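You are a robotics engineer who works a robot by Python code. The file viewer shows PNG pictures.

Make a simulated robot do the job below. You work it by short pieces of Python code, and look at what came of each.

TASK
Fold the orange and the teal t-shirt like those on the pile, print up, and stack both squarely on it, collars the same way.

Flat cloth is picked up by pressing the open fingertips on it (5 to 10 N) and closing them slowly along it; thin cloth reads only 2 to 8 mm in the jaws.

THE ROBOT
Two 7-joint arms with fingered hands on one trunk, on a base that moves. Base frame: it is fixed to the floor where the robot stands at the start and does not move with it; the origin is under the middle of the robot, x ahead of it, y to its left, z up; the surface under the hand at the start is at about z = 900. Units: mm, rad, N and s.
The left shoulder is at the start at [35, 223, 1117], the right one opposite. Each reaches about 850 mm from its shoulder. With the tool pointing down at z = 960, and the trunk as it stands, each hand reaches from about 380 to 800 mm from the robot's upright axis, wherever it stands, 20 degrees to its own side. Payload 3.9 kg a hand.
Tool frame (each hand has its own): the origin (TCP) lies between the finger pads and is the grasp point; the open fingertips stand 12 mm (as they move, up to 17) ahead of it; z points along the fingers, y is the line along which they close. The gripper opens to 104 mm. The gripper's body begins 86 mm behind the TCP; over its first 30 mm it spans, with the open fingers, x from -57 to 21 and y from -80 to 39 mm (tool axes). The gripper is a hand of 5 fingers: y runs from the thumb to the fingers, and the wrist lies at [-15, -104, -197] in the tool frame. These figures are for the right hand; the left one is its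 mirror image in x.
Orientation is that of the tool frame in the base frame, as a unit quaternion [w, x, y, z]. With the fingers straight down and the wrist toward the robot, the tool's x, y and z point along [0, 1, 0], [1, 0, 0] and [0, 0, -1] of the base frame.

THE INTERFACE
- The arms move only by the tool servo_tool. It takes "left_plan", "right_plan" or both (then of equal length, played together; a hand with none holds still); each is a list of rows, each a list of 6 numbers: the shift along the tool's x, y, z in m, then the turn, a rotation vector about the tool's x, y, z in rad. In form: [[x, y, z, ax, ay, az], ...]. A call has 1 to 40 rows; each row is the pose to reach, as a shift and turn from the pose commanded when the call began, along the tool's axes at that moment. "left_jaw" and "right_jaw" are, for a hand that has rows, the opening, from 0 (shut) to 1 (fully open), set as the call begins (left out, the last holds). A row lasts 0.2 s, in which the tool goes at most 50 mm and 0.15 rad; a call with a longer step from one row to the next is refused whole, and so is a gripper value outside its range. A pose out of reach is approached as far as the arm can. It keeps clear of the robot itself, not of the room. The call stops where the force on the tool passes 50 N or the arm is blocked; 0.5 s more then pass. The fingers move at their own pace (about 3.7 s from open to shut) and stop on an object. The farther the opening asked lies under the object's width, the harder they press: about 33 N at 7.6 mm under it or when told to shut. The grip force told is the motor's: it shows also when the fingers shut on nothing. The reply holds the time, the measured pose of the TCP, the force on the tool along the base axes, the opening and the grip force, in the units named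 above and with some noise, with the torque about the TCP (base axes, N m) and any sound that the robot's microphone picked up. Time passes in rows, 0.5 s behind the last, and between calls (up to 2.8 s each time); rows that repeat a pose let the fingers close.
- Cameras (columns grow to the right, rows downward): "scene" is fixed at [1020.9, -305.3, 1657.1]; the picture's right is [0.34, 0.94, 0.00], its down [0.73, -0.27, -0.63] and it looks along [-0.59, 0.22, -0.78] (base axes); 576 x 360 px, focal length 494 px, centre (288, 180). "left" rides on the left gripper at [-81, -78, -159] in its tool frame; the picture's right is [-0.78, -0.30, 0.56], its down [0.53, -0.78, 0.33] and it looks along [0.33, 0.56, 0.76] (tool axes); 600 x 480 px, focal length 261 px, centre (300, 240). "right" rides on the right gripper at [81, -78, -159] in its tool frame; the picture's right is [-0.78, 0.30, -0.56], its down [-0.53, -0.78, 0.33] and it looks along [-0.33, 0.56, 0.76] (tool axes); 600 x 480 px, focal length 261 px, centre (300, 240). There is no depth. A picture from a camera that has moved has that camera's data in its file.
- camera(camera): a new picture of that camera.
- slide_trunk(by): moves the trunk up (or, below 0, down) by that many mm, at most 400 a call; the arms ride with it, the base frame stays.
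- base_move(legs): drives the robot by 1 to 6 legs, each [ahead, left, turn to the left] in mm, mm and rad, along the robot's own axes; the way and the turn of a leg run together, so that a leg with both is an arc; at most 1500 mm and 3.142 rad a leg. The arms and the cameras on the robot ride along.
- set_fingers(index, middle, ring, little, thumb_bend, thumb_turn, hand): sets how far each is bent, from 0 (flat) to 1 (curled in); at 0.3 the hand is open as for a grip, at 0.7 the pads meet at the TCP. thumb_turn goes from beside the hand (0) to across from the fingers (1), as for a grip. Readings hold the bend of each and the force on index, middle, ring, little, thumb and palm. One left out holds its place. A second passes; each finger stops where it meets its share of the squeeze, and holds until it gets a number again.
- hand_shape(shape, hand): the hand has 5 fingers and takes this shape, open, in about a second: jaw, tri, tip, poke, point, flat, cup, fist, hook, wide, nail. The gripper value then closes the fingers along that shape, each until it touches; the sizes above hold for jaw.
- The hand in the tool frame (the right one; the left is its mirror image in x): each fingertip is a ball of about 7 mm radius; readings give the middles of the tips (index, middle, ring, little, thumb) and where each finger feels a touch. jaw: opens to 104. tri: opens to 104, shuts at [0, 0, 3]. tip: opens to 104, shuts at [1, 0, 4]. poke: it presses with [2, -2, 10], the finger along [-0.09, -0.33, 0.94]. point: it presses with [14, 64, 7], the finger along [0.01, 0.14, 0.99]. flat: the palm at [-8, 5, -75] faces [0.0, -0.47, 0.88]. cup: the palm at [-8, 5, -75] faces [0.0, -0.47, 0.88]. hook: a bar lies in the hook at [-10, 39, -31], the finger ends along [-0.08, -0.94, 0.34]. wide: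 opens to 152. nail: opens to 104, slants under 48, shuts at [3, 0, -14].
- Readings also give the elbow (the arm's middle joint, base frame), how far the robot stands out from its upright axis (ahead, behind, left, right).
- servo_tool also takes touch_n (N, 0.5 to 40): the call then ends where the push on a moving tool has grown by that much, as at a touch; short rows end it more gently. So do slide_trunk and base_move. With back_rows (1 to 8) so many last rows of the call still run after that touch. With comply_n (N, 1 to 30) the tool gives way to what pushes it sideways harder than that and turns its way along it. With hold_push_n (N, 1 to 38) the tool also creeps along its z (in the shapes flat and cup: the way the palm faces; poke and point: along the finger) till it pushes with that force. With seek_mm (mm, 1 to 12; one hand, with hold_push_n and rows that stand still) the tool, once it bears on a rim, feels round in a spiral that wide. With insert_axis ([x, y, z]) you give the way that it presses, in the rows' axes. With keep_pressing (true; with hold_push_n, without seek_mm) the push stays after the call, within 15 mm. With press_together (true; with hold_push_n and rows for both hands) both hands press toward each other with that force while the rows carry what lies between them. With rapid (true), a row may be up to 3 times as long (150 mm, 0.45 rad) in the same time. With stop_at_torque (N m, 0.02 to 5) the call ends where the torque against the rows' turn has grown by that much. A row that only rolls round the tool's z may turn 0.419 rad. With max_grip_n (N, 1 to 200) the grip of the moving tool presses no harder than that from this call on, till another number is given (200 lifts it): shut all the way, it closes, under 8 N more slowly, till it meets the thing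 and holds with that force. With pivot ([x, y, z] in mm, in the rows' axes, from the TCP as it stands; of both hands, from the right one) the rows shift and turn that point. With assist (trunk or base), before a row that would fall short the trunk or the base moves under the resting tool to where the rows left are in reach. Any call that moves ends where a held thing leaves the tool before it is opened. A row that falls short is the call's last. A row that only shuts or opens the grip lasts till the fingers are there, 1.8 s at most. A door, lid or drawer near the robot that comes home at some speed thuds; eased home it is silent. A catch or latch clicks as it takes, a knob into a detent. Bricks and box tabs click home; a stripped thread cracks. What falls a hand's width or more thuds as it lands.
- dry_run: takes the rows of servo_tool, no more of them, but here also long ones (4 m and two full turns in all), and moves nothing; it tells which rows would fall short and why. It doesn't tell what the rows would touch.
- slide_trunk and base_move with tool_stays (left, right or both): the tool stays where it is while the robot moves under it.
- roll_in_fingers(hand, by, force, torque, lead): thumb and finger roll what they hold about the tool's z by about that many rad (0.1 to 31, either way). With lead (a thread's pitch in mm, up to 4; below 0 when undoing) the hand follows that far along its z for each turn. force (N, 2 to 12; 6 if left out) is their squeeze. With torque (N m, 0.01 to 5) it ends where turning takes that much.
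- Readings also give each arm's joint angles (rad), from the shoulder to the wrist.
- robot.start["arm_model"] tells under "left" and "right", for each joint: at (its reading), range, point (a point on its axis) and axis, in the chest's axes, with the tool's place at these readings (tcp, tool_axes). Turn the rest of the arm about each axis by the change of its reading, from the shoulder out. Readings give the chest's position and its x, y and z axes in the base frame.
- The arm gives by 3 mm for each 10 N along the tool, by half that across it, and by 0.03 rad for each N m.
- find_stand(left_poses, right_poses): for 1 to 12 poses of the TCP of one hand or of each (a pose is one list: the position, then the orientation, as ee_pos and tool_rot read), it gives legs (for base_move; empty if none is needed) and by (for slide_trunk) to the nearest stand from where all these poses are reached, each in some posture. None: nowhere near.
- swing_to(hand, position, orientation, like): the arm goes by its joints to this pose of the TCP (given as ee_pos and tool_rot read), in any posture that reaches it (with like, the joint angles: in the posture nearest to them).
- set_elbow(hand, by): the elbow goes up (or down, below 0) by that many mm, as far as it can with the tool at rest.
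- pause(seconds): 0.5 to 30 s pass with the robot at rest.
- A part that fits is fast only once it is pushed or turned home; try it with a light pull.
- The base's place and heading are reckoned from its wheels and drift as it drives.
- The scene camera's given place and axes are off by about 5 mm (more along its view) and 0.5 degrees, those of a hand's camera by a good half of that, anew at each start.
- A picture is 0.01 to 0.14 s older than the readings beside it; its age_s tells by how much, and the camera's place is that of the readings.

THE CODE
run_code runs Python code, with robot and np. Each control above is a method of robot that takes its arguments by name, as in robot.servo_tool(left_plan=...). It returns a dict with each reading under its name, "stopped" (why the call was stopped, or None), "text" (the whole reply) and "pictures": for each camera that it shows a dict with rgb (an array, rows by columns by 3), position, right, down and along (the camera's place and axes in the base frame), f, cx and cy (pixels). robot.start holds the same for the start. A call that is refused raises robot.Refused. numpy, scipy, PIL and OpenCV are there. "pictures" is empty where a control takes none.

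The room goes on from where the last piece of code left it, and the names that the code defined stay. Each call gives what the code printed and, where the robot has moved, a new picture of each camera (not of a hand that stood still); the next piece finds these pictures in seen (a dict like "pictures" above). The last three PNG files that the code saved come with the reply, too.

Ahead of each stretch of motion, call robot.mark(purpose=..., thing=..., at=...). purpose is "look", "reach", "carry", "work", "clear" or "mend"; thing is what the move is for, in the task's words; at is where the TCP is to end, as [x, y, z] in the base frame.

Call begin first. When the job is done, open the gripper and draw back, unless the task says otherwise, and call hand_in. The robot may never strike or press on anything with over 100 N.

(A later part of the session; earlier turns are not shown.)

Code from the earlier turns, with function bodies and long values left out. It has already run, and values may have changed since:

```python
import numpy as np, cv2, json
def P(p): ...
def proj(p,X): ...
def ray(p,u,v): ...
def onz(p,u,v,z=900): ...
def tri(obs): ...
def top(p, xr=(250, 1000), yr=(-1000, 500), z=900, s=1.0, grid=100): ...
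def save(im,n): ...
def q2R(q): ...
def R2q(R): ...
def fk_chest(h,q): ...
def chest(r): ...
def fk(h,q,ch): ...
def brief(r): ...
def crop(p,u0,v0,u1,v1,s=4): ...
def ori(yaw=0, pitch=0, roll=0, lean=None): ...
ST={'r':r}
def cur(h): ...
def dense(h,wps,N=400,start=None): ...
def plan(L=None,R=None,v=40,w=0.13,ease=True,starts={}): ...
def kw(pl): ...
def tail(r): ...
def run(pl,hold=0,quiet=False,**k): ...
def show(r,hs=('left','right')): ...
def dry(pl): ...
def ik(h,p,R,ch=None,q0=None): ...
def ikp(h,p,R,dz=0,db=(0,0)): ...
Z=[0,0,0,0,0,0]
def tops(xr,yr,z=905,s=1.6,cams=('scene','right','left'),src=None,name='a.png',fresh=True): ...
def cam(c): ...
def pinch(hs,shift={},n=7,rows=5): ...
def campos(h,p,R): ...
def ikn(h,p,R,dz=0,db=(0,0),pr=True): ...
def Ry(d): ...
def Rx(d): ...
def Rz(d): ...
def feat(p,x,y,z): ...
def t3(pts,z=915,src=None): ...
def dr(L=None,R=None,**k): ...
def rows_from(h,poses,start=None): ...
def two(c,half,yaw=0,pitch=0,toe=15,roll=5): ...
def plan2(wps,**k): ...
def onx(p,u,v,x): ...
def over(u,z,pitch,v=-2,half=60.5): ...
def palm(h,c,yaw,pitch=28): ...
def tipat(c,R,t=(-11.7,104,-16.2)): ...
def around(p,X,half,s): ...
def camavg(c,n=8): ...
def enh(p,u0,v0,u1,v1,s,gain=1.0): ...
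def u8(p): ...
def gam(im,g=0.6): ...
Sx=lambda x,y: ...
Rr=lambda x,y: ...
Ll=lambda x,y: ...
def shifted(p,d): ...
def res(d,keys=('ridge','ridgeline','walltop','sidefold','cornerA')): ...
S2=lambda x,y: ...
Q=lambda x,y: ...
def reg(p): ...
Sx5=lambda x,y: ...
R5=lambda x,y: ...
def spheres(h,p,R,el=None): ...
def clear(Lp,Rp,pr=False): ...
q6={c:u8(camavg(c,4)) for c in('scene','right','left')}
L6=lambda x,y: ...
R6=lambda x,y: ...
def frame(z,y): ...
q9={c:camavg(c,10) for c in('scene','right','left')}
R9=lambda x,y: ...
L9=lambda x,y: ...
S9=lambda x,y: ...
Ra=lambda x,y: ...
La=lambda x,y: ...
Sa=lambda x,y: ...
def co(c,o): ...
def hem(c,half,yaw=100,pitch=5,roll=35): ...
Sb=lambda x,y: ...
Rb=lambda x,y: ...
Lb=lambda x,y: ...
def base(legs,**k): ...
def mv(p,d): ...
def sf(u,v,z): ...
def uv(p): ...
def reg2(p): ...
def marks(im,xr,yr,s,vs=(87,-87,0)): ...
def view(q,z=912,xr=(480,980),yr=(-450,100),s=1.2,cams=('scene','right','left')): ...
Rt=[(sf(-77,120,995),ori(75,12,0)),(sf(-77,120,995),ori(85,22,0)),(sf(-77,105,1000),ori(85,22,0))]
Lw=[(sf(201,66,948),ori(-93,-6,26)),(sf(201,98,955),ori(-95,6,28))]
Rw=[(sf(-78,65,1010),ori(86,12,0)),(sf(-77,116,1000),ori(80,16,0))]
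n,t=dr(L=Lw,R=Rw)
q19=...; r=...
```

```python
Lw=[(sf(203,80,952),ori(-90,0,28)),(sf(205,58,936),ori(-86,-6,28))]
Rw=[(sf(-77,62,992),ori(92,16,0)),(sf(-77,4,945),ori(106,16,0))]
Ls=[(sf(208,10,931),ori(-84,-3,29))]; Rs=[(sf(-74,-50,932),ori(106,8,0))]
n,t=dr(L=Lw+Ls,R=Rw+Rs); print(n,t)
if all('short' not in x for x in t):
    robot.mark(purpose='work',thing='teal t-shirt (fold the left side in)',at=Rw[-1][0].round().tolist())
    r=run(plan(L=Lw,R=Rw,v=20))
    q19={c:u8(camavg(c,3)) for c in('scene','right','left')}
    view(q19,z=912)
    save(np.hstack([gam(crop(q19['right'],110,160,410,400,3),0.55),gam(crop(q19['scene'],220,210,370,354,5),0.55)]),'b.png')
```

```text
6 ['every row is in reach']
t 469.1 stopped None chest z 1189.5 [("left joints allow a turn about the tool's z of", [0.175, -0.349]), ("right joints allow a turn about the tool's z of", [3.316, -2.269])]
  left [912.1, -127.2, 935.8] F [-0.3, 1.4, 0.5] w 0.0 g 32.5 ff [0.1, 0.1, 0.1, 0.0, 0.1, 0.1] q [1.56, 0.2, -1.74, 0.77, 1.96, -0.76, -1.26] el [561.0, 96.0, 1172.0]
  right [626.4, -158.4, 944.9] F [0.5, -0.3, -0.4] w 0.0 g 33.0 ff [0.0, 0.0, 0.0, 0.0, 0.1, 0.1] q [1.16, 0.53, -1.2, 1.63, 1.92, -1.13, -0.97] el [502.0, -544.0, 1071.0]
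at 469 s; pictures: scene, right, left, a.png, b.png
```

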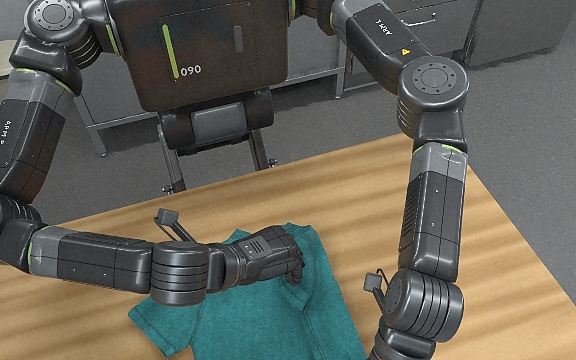

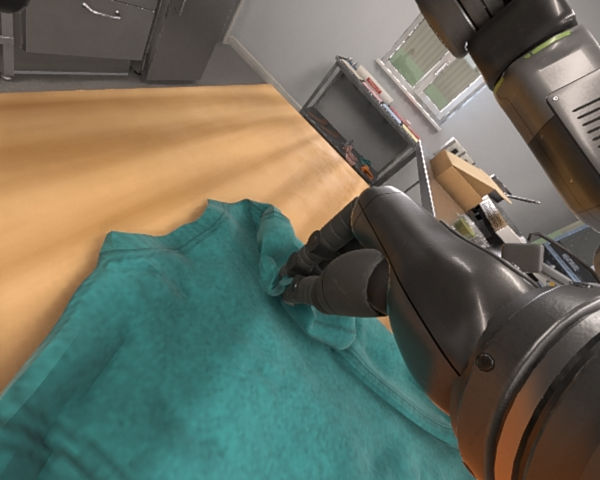

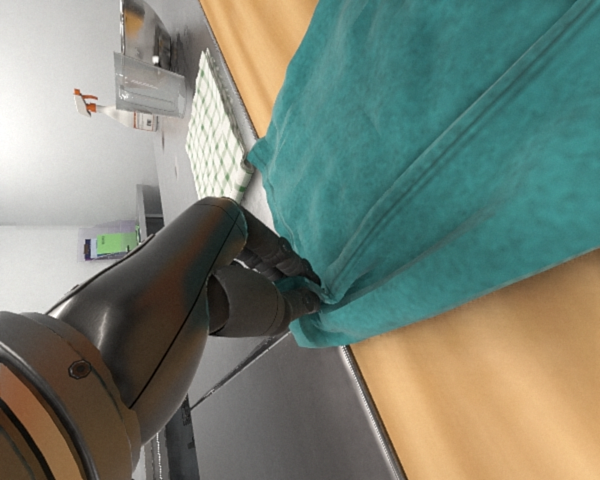

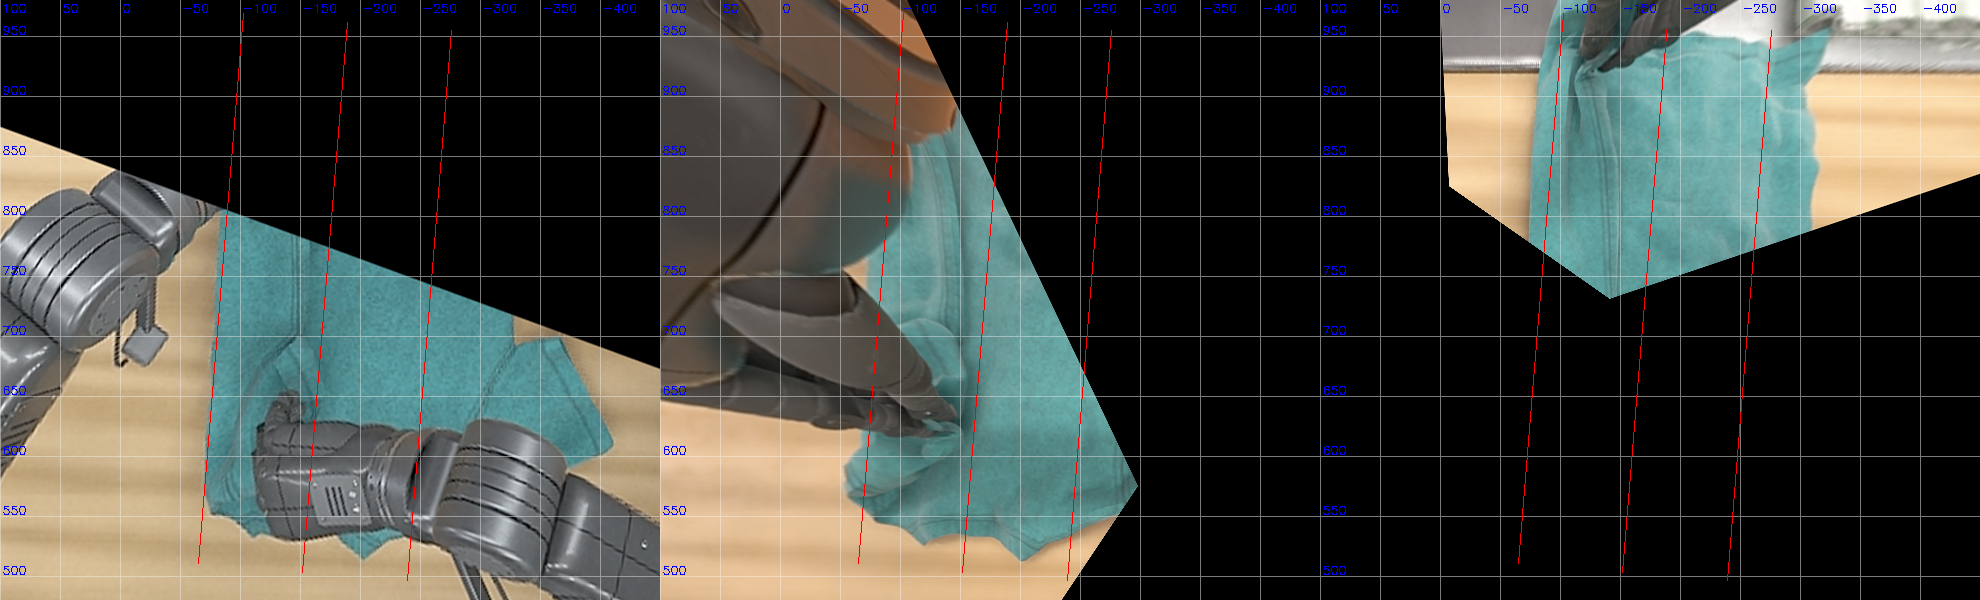

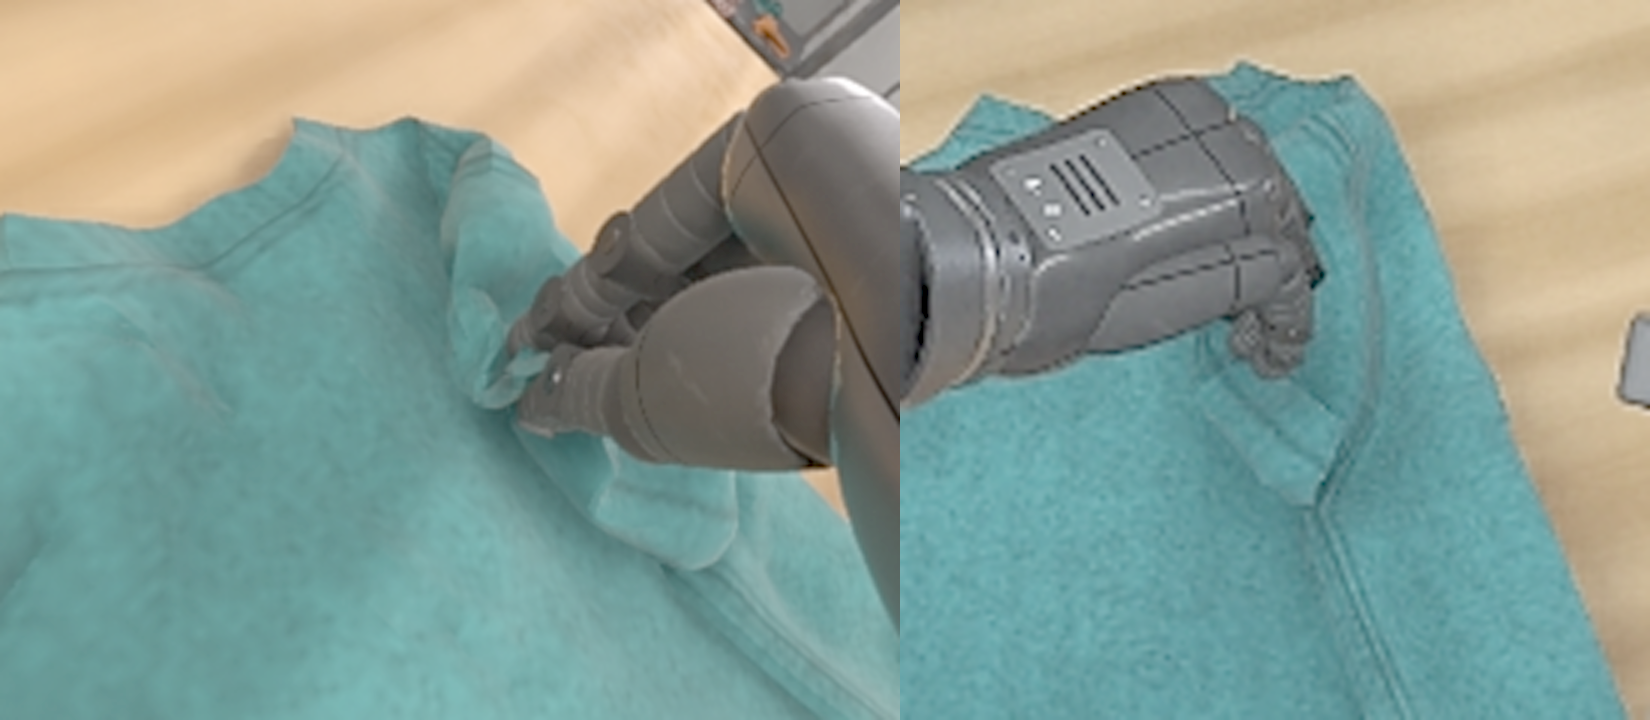

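```python
L1=[(sf(206,34,934),ori(-84,-4,28))]; R1=[(sf(-77,0,940),ori(106,14,0))]
Ls=[(sf(210,-14,930),ori(-80,0,30))]; Rs=[(sf(-72,-56,932),ori(106,8,0))]
Lw2=[(sf(195,-22,975),ori(-78,0,26)),(sf(90,-10,1040),ori(-70,0,10))]
Rw2=[(sf(-68,-80,975),ori(100,10,0)),(sf(30,-230,1040),ori(75,5,-8))]
n,t=dr(L=L1+Ls+Lw2,R=R1+Rs+Rw2); print(n,t)
if all('short' not in x for x in t):
    robot.mark(purpose='work',thing='teal t-shirt (lay the left flap out flat)',at=Rs[0][0].round().tolist())
    r=run(plan(L=L1,R=R1,v=10,ease=False),quiet=True)
    r=robot.servo_tool(left_plan=[Z],right_plan=[Z],left_jaw=0.25,right_jaw=0.25); ST['r']=r
    r=run(plan(L=Ls,R=Rs,v=11,ease=False))
    robot.mark(purpose='clear',thing='teal t-shirt (left flap)',at=Rw2[-1][0].round().tolist())
    r=run(plan(L=Lw2,R=Rw2,v=35))
    q20={c:u8(camavg(c,3)) for c in('scene','right','left')}
    view(q20)
```

```text
9 ['every row is in reach']
t 473.9 stopped None chest z 1189.6 [("left joints allow a turn about the tool's z of", [0.349, 0.0]), ("right joints allow a turn about the tool's z of", [3.316, -2.443])]
  left [910.4, -198.8, 929.9] F [-0.3, 1.2, 0.2] w 27.6 g 0.2 ff [0.0, 0.0, 0.1, 0.0, 0.0, 0.0] q [1.56, 0.09, -1.82, 0.79, 1.89, -0.56, -0.99] el [564.0, 63.0, 1170.0]
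  right [626.1, -219.8, 931.3] F [0.5, -0.4, -0.4] w 27.6 g 0.1 ff [0.0, 0.0, 0.1, 0.0, 0.0, 0.0] q [1.19, 0.65, -1.24, 1.69, 1.88, -1.19, -0.97] el [488.0, -578.0, 1086.0]
t 476.8 stopped None chest z 1189.4 [("left joints allow a turn about the tool's z of", [1.047, -2.443]), ("right joints allow a turn about the tool's z of", [3.316, -2.443])]
  left [791.1, -186.0, 1039.9] F [-0.2, 1.3, 0.1] w 27.6 g 0.0 ff [0.0, 0.1, 0.0, 0.0, 0.0, 0.0] q [1.9, 0.32, -1.9, 1.33, 1.95, -0.75, -0.36] el [541.0, 137.1, 1277.0]
  right [713.9, -399.1, 1040.2] F [0.5, 0.3, -0.5] w 27.6 g 0.1 ff [0.1, 0.1, 0.0, 0.0, 0.1, 0.0] q [1.36, 1.02, -1.11, 1.68, 1.85, -1.19, -0.76] el [419.0, -664.0, 1153.0]
at 477 s; pictures: scene, right, left, a.png
```

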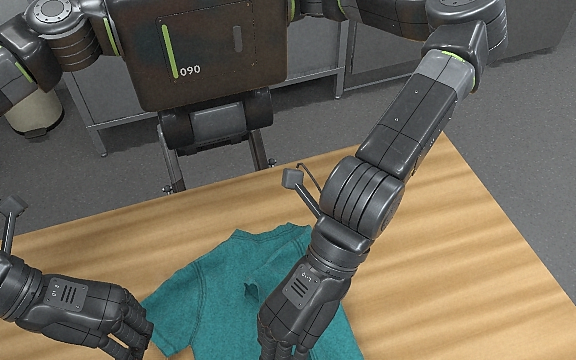

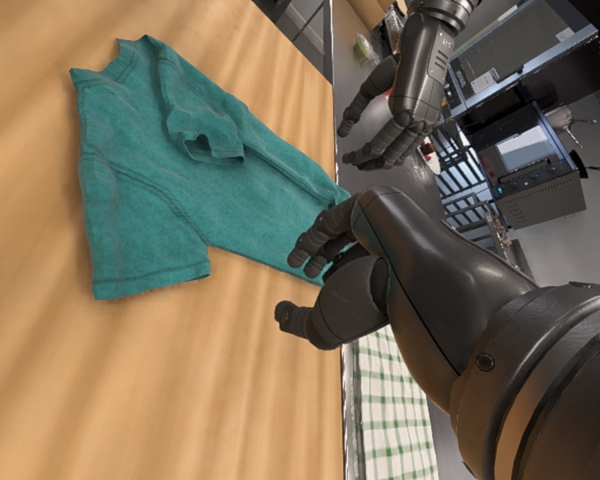

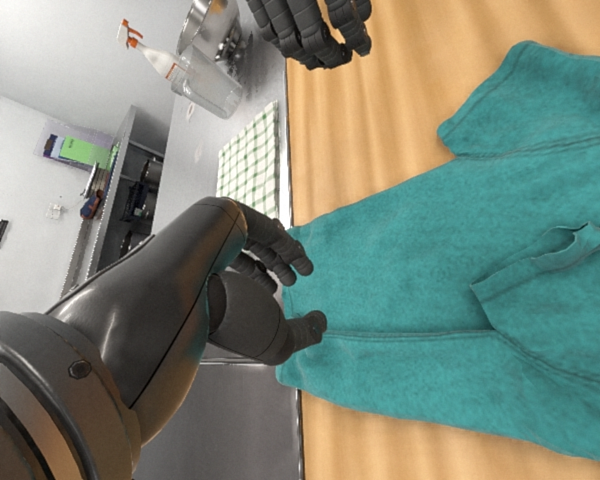

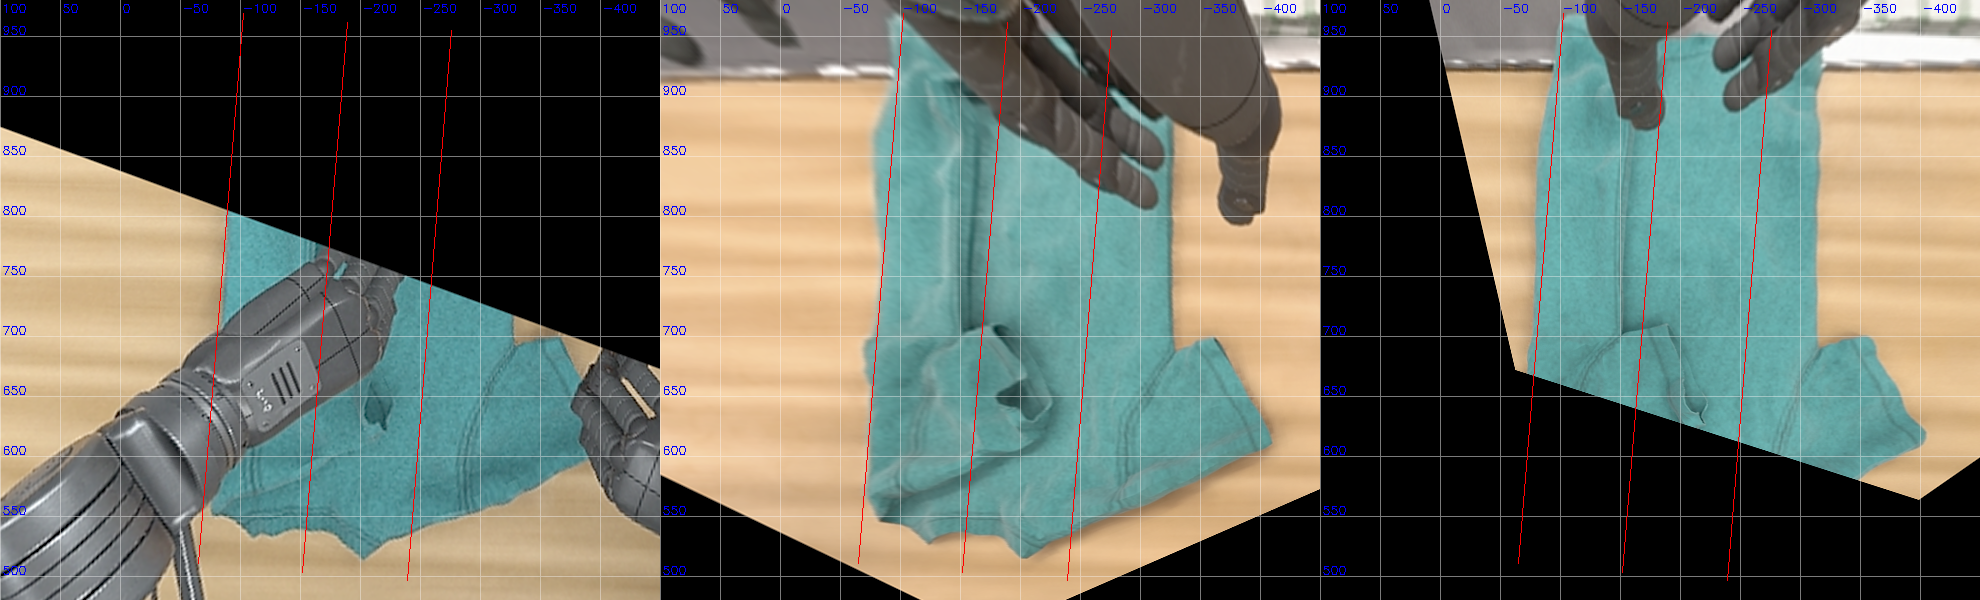

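```python
print('counter seam',tri([(q6['right'],213,238),(q9['right'],236,260.5)]))
HR=(np.array([899,-308,921.]),ori(66,5,-6)); SL=(np.array([616.5,-374.5,921.]),ori(-61,2,0))
print(clear(SL,HR,pr=True))
Lw=[([613,-355,940],ori(-62,4,0)),([615,-322,980],ori(-70,8,0)),([618,-262,1003],ori(-84,12,0)),([620,-205,985],ori(-98,15,0)),([621,-172,955],ori(-108,16,0))]
Rw=[([902,-298,932],ori(68,5,-10)),([902,-285,945],ori(72,3,-14)),([903,-265,950],ori(78,0,-20)),([903,-248,944],ori(82,-4,-25)),([903,-237,935],ori(84,-6,-28))]
for a,b in zip(Lw,Rw): print(clear(a,b))
La_=[([700,-260,1010],ori(-66,2,4)),([625,-345,968],SL[1])]
Ra_=[([830,-385,1015],ori(70,5,-6)),([893,-322,965],HR[1])]
pl=plan(L=La_,R=Ra_); print([clear(a,b)[0][0] for a,b in zip(pl['left'],pl['right'])])
```

```text
counter seam (array([ 935.68851318, -136.96249681,  911.19129186]), [[0.3, -0.5], [-0.5, -0.2]])
left [616.0, -374.0, 921.0] err 0.0 margin 0.40 [ 1.33  0.   -1.51  1.58  0.94 -1.04  0.58] el [ 553.   32. 1101.] wr [ 576. -270. 1115.]
right [899.0, -308.0, 921.0] err 0.0 margin 0.57 [ 1.32  0.28 -1.01  0.61  1.59 -1.11 -1.08] el [ 546. -470. 1109.] wr [ 844. -416. 1109.]
([31.0, 6.0, 14.0], 0, np.float64(0.4), 0, np.float64(0.57))
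([38.0, 6.0, 14.0], 0, np.float64(0.48), 0, np.float64(0.66))
([41.0, 5.0, 13.0], 0, np.float64(0.62), 0, np.float64(0.7))
([50.0, 5.0, 10.0], 0, np.float64(0.69), 0, np.float64(0.69))
([66.0, 5.0, 10.0], 0, np.float64(0.76), 0, np.float64(0.67))
([81.0, 5.0, 10.0], 0, np.float64(0.77), 0, np.float64(0.66))
[74.0, 46.0, 45.0, 67.0, 83.0, 60.0, 52.0, 55.0]
at 477 s; pictures: none, as the robot has not moved
```

```python
La_=[([700,-260,1010],ori(-66,2,4)),([622,-352,965],SL[1])]
Ra_=[([820,-385,1020],ori(70,5,-10)),([895,-330,985],ori(70,3,-16))]
n,t=dr(L=La_,R=Ra_); print(n,t,clear(La_[-1],Ra_[-1]))
if all('short' not in x for x in t):
    robot.mark(purpose='reach',thing='teal t-shirt (right sleeve and hem corner)',at=[899,-308,915])
    r=run(plan(L=La_,R=Ra_,v=38),left_jaw=0.3,right_jaw=0.29)
    q21={c:u8(camavg(c,4)) for c in('scene','right','left')}
    view(q21,z=906)
    X=[930,-315,915]
    save(np.hstack([gam(around(q21['right'],X,90,5),0.55),gam(around(q20['left'],X,45,10),0.55)]),'b.png')
```

```text
7 ['every row is in reach'] ([46.0, 6.0, 10.0], 0, np.float64(0.47), 0, np.float64(0.85))
t 479.1 stopped None chest z 1189.4 [("left joints allow a turn about the tool's z of", [0.0, -1.396]), ("right joints allow a turn about the tool's z of", [2.618, -0.349])]
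  left [620.8, -351.7, 965.7] F [-0.3, 1.1, 0.0] w 31.2 g 0.0 ff [0.1, 0.1, 0.0, 0.1, 0.0, 0.0] q [1.95, -0.02, -2.04, 1.67, 1.35, -0.53, 0.87] el [546.0, 25.0, 1293.0]
  right [894.8, -330.7, 984.6] F [-0.2, -0.3, -0.7] w 30.8 g 0.1 ff [0.1, 0.0, 0.0, 0.0, 0.0, 0.1] q [1.42, 0.47, -1.22, 0.93, 1.65, -1.04, -0.98] el [533.0, -526.0, 1143.0]
crop origin 177 195 scale 5
crop origin 243 184 scale 10
at 479 s; pictures: scene, right, left, a.png, b.png
```

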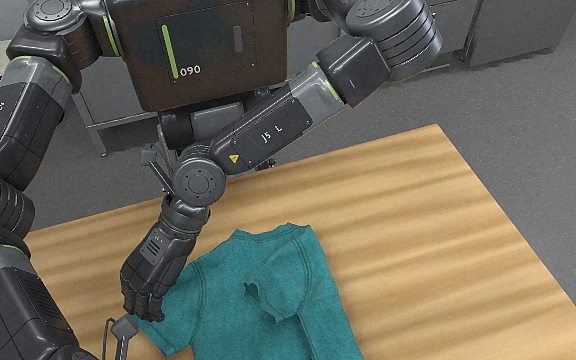

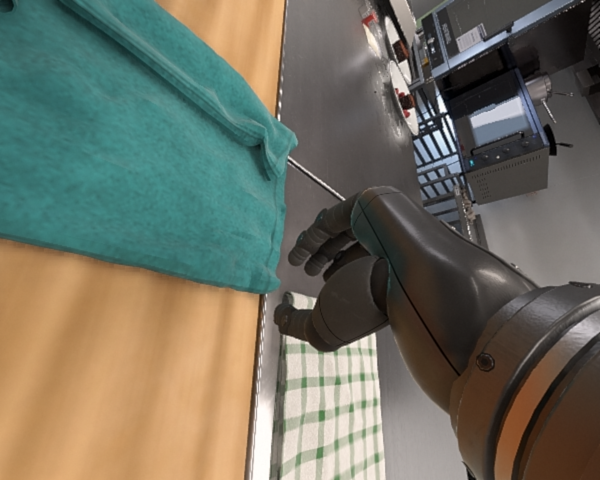

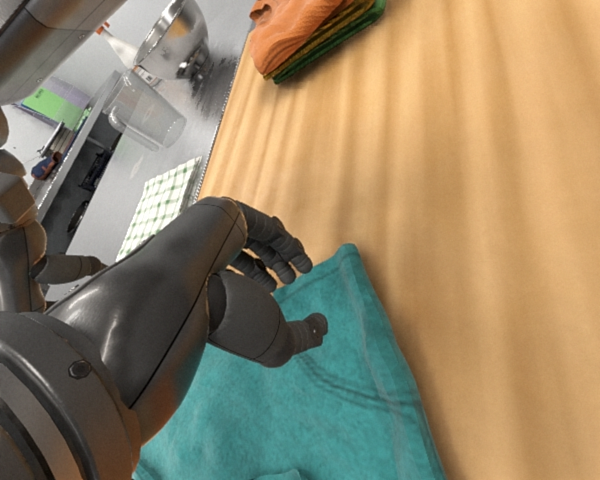

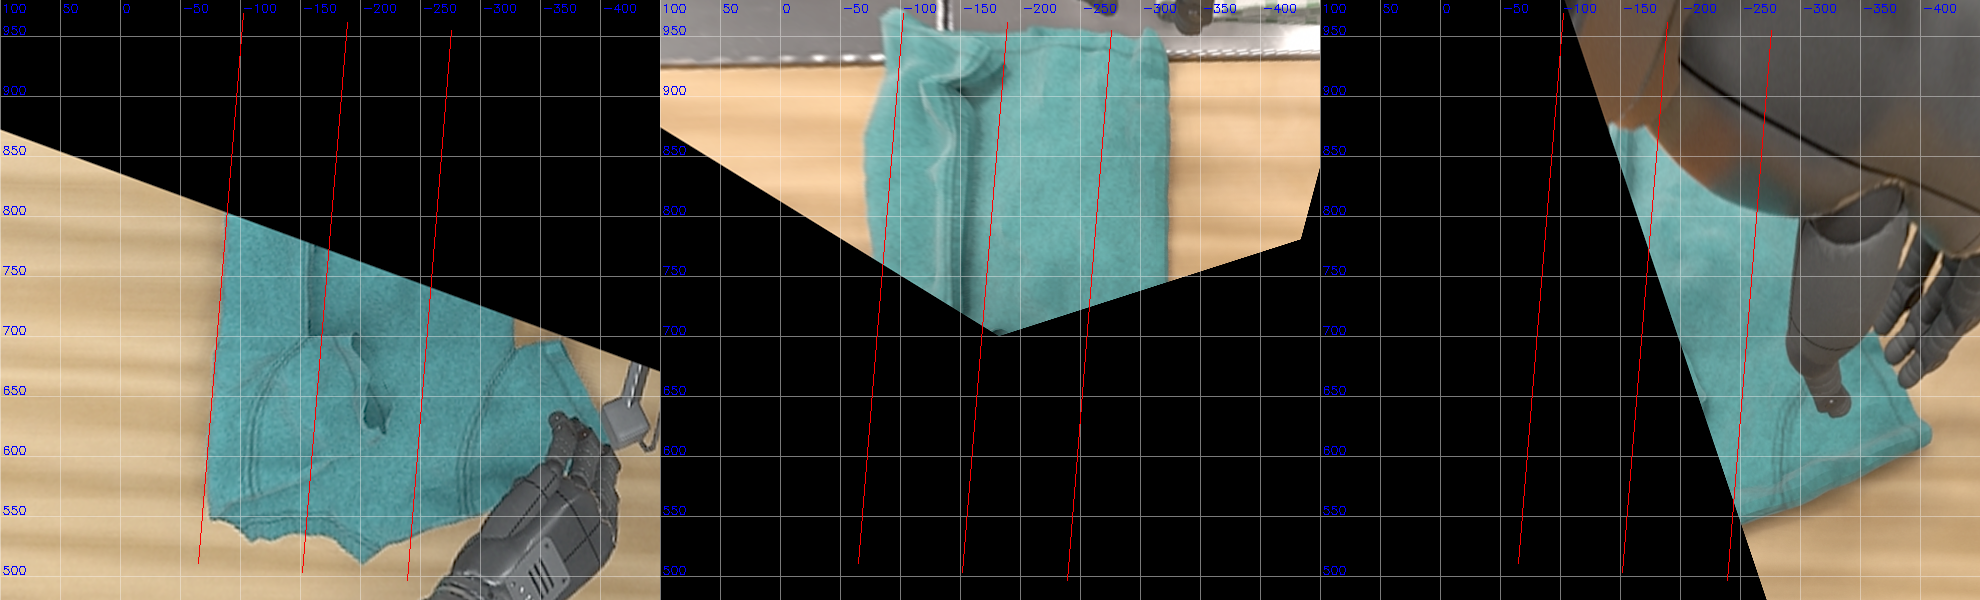

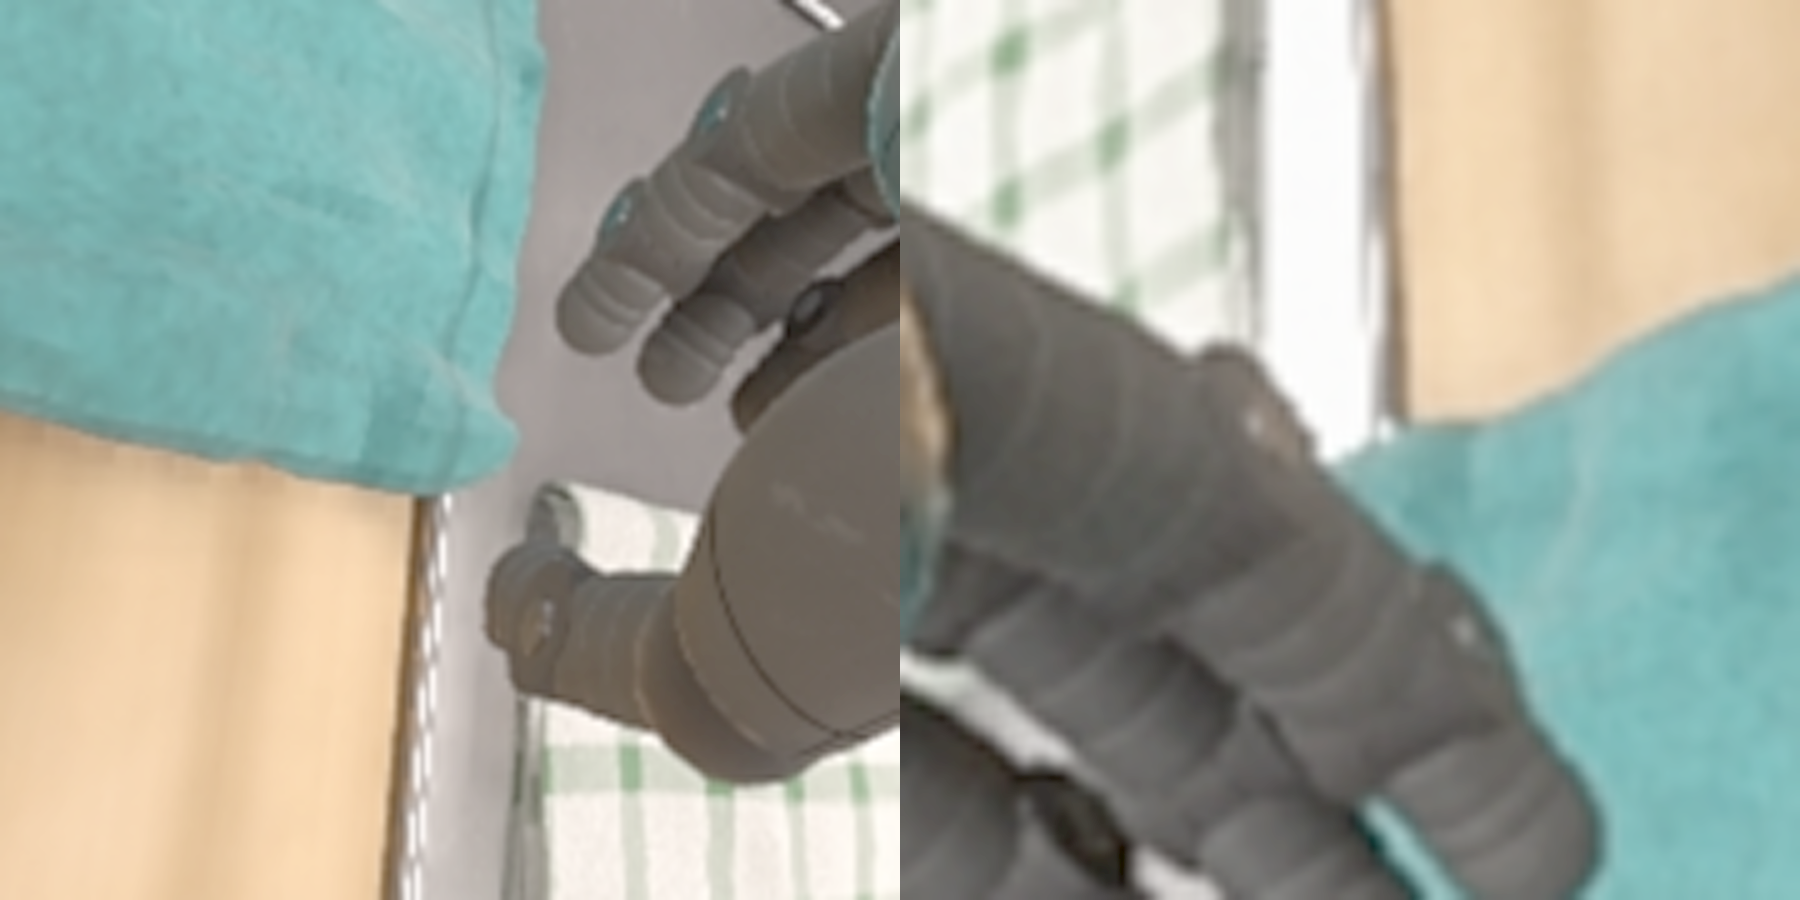

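```python
HR=(np.array([900,-307,921.]),ori(70,4,-12))
La_=[(SL[0]+[0,0,16],SL[1]),SL]; Ra_=[(HR[0]+[-1,-2,20],HR[1]),HR]
Lw=[([613,-355,938],ori(-62,4,0)),([615,-322,980],ori(-70,8,0)),([618,-262,1003],ori(-84,12,0)),([620,-205,987],ori(-98,15,0)),([621,-176,957],ori(-108,16,0))]
Rw=[([903,-296,933],ori(70,4,-14)),([903,-285,945],ori(73,3,-16)),([903,-267,950],ori(78,0,-20)),([904,-252,945],ori(81,-3,-25)),([904,-240,937],ori(83,-5,-28))]
n,t=dr(L=La_+Lw,R=Ra_+Rw); print(n,t)
if all('short' not in x for x in t):
    r=run(plan(L=La_,R=Ra_,v=25))
    r=pinch(['left','right'],{'left':-8,'right':8},n=8,rows=6)
    robot.mark(purpose='work',thing='teal t-shirt (fold the right side in)',at=Lw[-1][0])
    r=run(plan(L=Lw[:1],R=Rw[:1],v=15))
```

```text
10 ['every row is in reach']
t 480.3 stopped None chest z 1190.0 [("left joints allow a turn about the tool's z of", [0.175, -1.396]), ("right joints allow a turn about the tool's z of", [2.094, -0.175])]
  left [616.9, -375.0, 921.1] F [-0.3, 1.2, 0.2] w 31.2 g 0.0 ff [0.0, 0.1, 0.1, 0.0, 0.0, 0.0] q [1.72, -0.05, -1.92, 1.58, 1.15, -0.68, 0.87] el [561.0, 15.0, 1220.0]
  right [900.7, -307.5, 921.1] F [0.2, 0.0, -0.6] w 30.8 g 0.0 ff [0.0, 0.0, 0.0, 0.0, 0.1, 0.0] q [1.34, 0.35, -1.2, 0.74, 1.69, -1.0, -1.09] el [541.0, -490.0, 1117.0]
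t 482.1 stopped None chest z 1190.0 [('left_mean force', [-0.08, 1.52, 5.2]), ('right_mean force', [-1.16, -0.76, 4.62]), ('right_touch', [None, None, None, None, [3.1, -27.2, 13.0]]), ("left joints allow a turn about the tool's z of", [0.175, -1.222]), ("right joints allow a turn about the tool's z of", [2.094, -0.175])]
  left [615.9, -374.7, 912.9] F [0.1, 1.7, 9.2] w 30.8 g 0.1 ff [0.0, 0.1, 0.0, 0.0, 0.0, 0.0] q [1.7, -0.06, -1.93, 1.57, 1.14, -0.67, 0.86] el [561.0, 14.0, 1213.0]
  right [902.5, -306.3, 914.1] F [-2.8, -1.5, 9.5] w 28.1 g 0.1 ff [0.0, 0.0, 0.1, 0.0, 10.3, 0.0] q [1.34, 0.32, -1.19, 0.68, 1.69, -1.0, -1.13] el [542.9, -480.0, 1115.0]
t 484.0 stopped None chest z 1190.0 [('left_mean force', [-0.38, 0.98, 7.64]), ('right_mean force', [0.34, 0.23, 7.38]), ("left joints allow a turn about the tool's z of", [0.175, -1.222]), ("right joints allow a turn about the tool's z of", [2.094, -0.175])]
  left [613.1, -368.0, 913.0] F [-0.4, 1.9, 7.1] w 0.0 g 33.0 ff [0.1, 0.0, 0.0, 0.0, 0.0, 0.0] q [1.7, -0.04, -1.93, 1.61, 1.11, -0.68, 0.89] el [562.0, 21.0, 1214.0]
  right [907.5, -297.3, 913.6] F [0.3, -0.6, 7.8] w 0.0 g 32.5 ff [0.1, 0.0, 0.0, 0.1, 0.1, 0.1] q [1.34, 0.29, -1.18, 0.64, 1.7, -0.99, -1.15] el [546.0, -471.0, 1115.0]
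t 485.2 stopped None chest z 1189.9 [("left joints allow a turn about the tool's z of", [0.175, -1.745]), ("right joints allow a turn about the tool's z of", [2.269, -0.175])]
  left [612.9, -355.3, 934.2] F [-0.1, 1.1, 0.0] w 0.0 g 33.0 ff [0.1, 0.0, 0.1, 0.0, 0.0, 0.1] q [1.73, 0.03, -1.9, 1.69, 1.1, -0.67, 0.88] el [563.0, 43.0, 1225.0]
  right [901.8, -298.6, 926.9] F [0.1, 0.1, -0.8] w 0.0 g 15.0 ff [0.0, 0.1, 0.0, 0.1, 0.0, 0.0] q [1.34, 0.35, -1.2, 0.78, 1.65, -0.98, -1.05] el [541.0, -491.0, 1117.0]
at 485 s; pictures: scene, right, left
```

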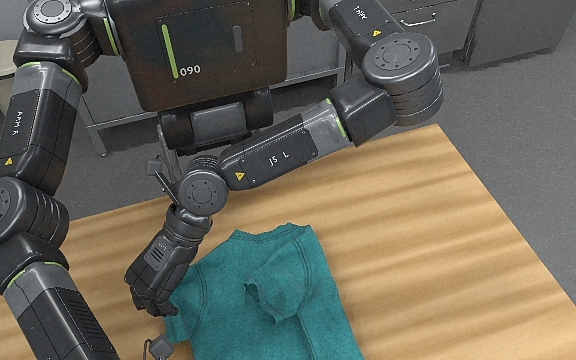

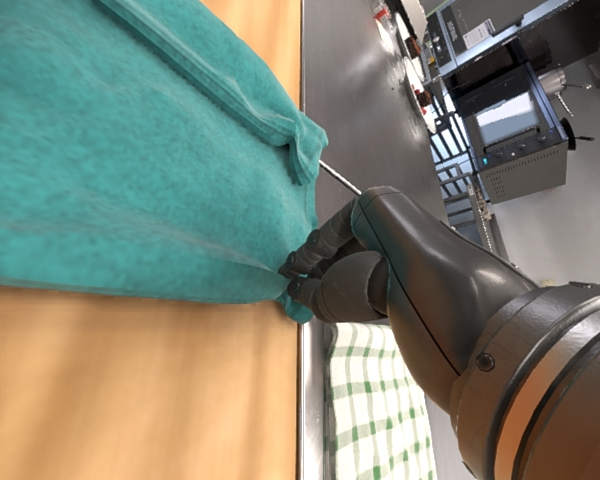

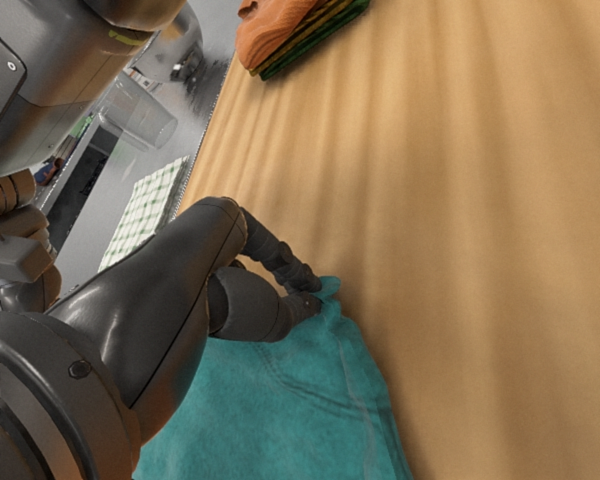

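```python
r=run(plan(L=Lw[1:],R=Rw[1:],v=25))
q22={c:u8(camavg(c,3)) for c in('scene','right','left')}
def marks(im,xr,yr,s):
    f=lambda p:(int((yr[1]-p[1])*s),int((xr[1]-p[0])*s))
    for a,b in [((520,-245),(950,-260)),((520,-75),(950,-88))]: cv2.line(im,f(a),f(b),(255,0,0),1)
    return im
view(q22)
save(np.hstack([gam(crop(q22['right'],100,130,400,400,3),0.55),gam(crop(q22['left'],220,130,520,400,3),0.55)]),'b.png')
```

```text
t 488.9 stopped None chest z 1189.7 [("left joints allow a turn about the tool's z of", [2.269, -0.698]), ("right joints allow a turn about the tool's z of", [1.745, -0.349])]
  left [621.1, -175.1, 955.7] F [-0.1, 0.9, 0.0] w 0.0 g 33.0 ff [0.0, 0.0, 0.0, 0.1, 0.1, 0.0] q [1.41, 0.6, -1.52, 1.65, 2.21, -0.96, -1.12] el [513.0, 220.0, 1136.0]
  right [904.5, -239.7, 937.5] F [0.1, -0.1, -0.9] w 0.0 g 14.6 ff [0.0, 0.1, 0.0, 0.0, 0.0, 0.0] q [1.38, 0.28, -1.29, 0.91, 1.48, -0.92, -1.12] el [549.0, -468.0, 1124.0]
at 489 s; pictures: scene, right, left, a.png, b.png
```

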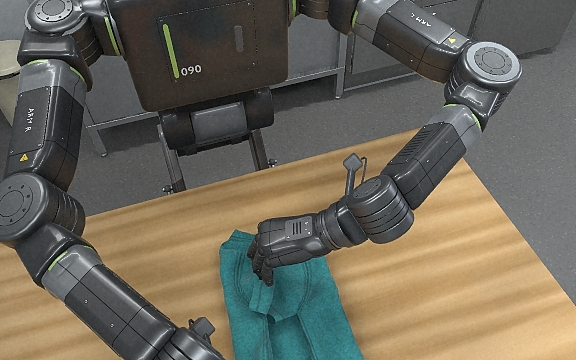

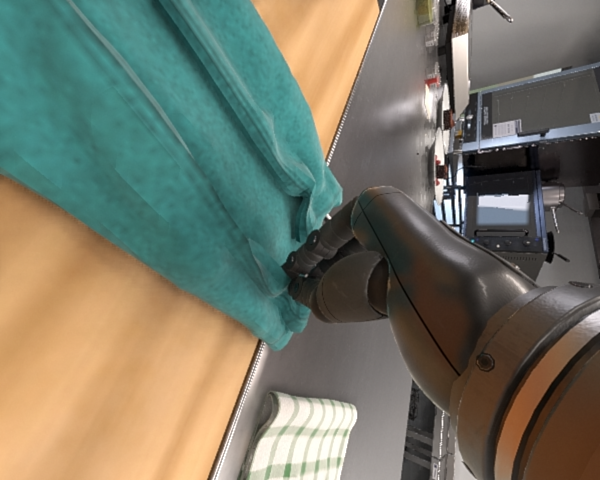

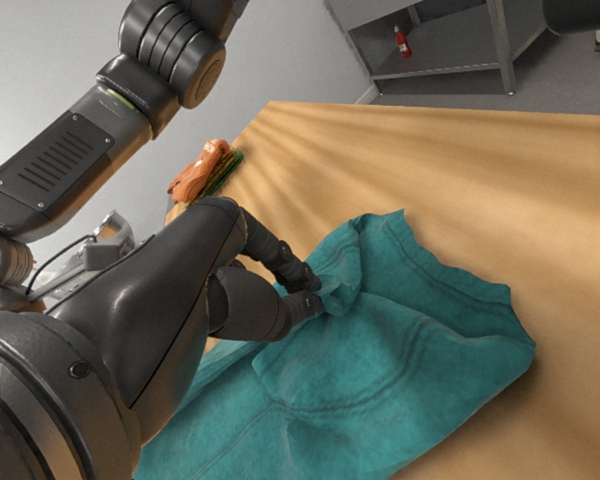

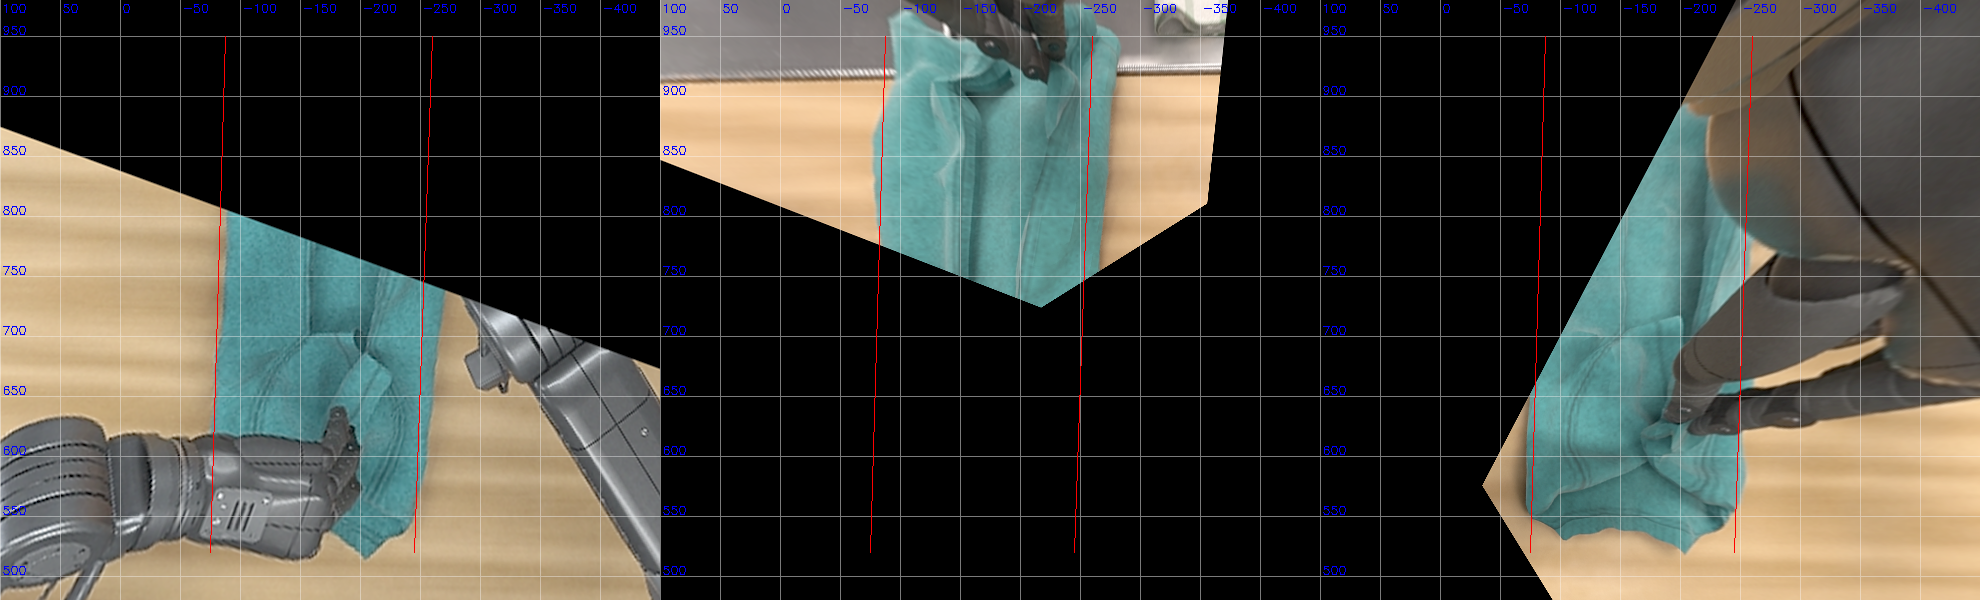

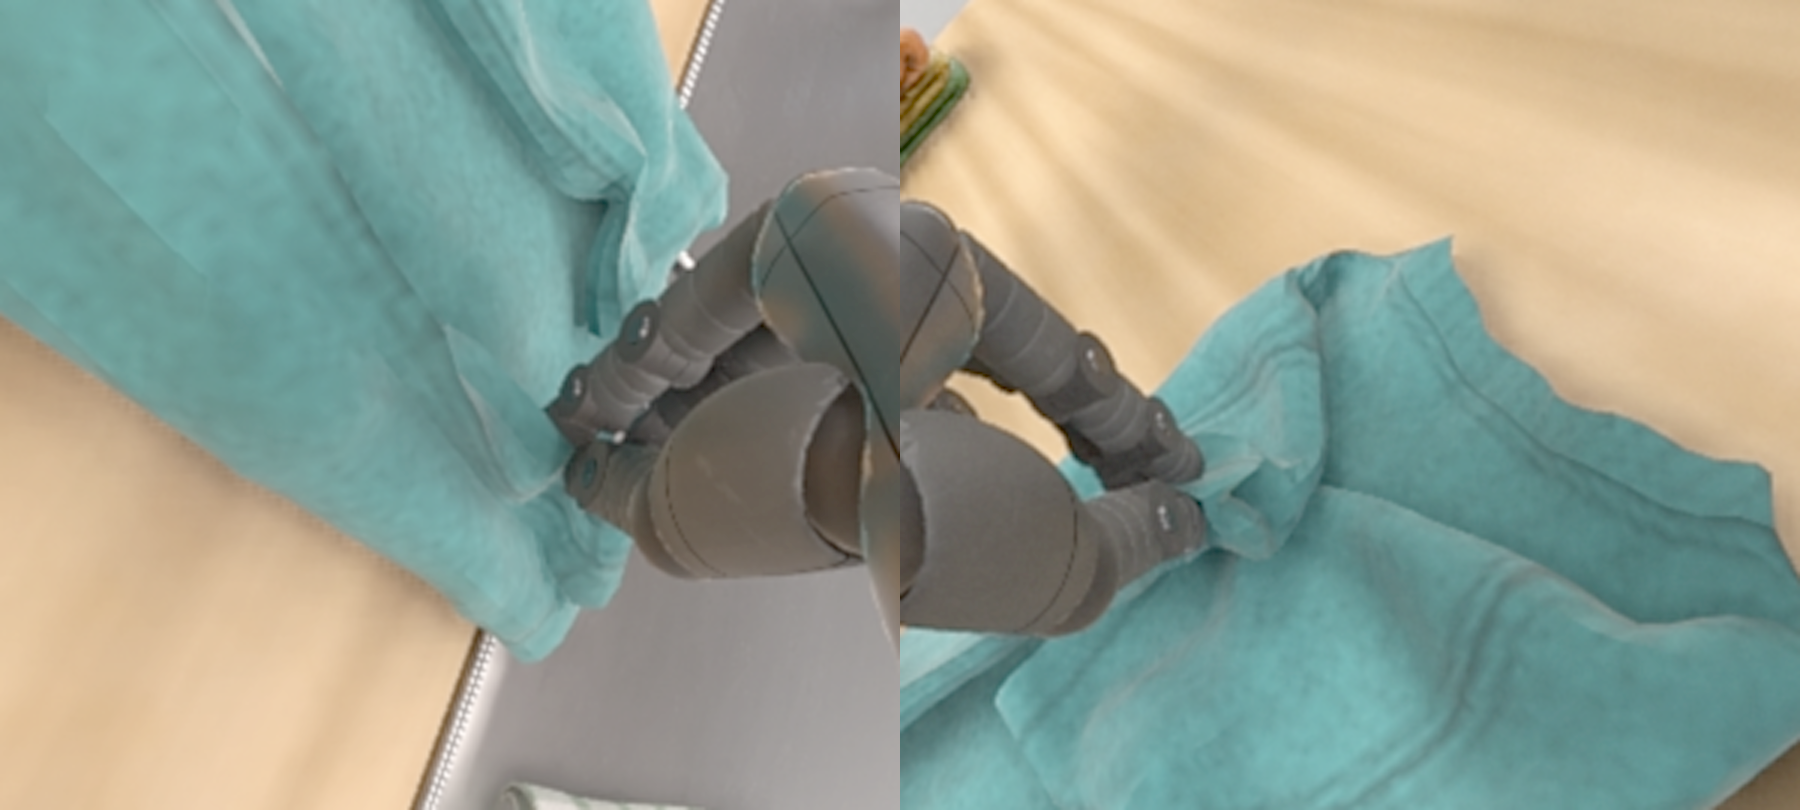

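```python
L1=[([621,-167,953],ori(-108,14,0))]; R1=[([905,-207,938],ori(80,4,-27))]
Ls=[([626,-112,947],ori(-108,8,0))]; Rs=[([905,-180,939],ori(76,14,-25))]
n,t=dr(L=L1+Ls,R=R1+Rs); print(n,t)
if all('short' not in x for x in t):
    r=run(plan(L=L1,R=R1,v=12,ease=False))
    q22={c:u8(camavg(c,3)) for c in('scene','right','left')}
    view(q22)
    save(np.hstack([gam(crop(q22['right'],100,130,400,400,3),0.55),gam(crop(q22['left'],220,130,520,400,3),0.55)]),'b.png')
```

```text
4 ['every row is in reach']
t 490.3 stopped None chest z 1189.7 [("left joints allow a turn about the tool's z of", [2.443, -0.698]), ("right joints allow a turn about the tool's z of", [1.745, -0.524])]
  left [621.2, -167.2, 953.2] F [-0.2, 0.8, 0.1] w 0.0 g 32.3 ff [0.0, 0.0, 0.0, 0.1, 0.0, 0.0] q [1.44, 0.61, -1.56, 1.66, 2.2, -0.96, -1.1] el [513.0, 223.0, 1145.0]
  right [904.9, -207.4, 937.8] F [0.0, 0.1, -0.6] w 0.0 g 15.0 ff [0.1, 0.0, 0.0, 0.0, 0.1, 0.0] q [1.33, 0.27, -1.24, 0.92, 1.49, -0.81, -1.04] el [546.0, -464.0, 1110.0]
at 490 s; pictures: scene, right, left, a.png, b.png
```

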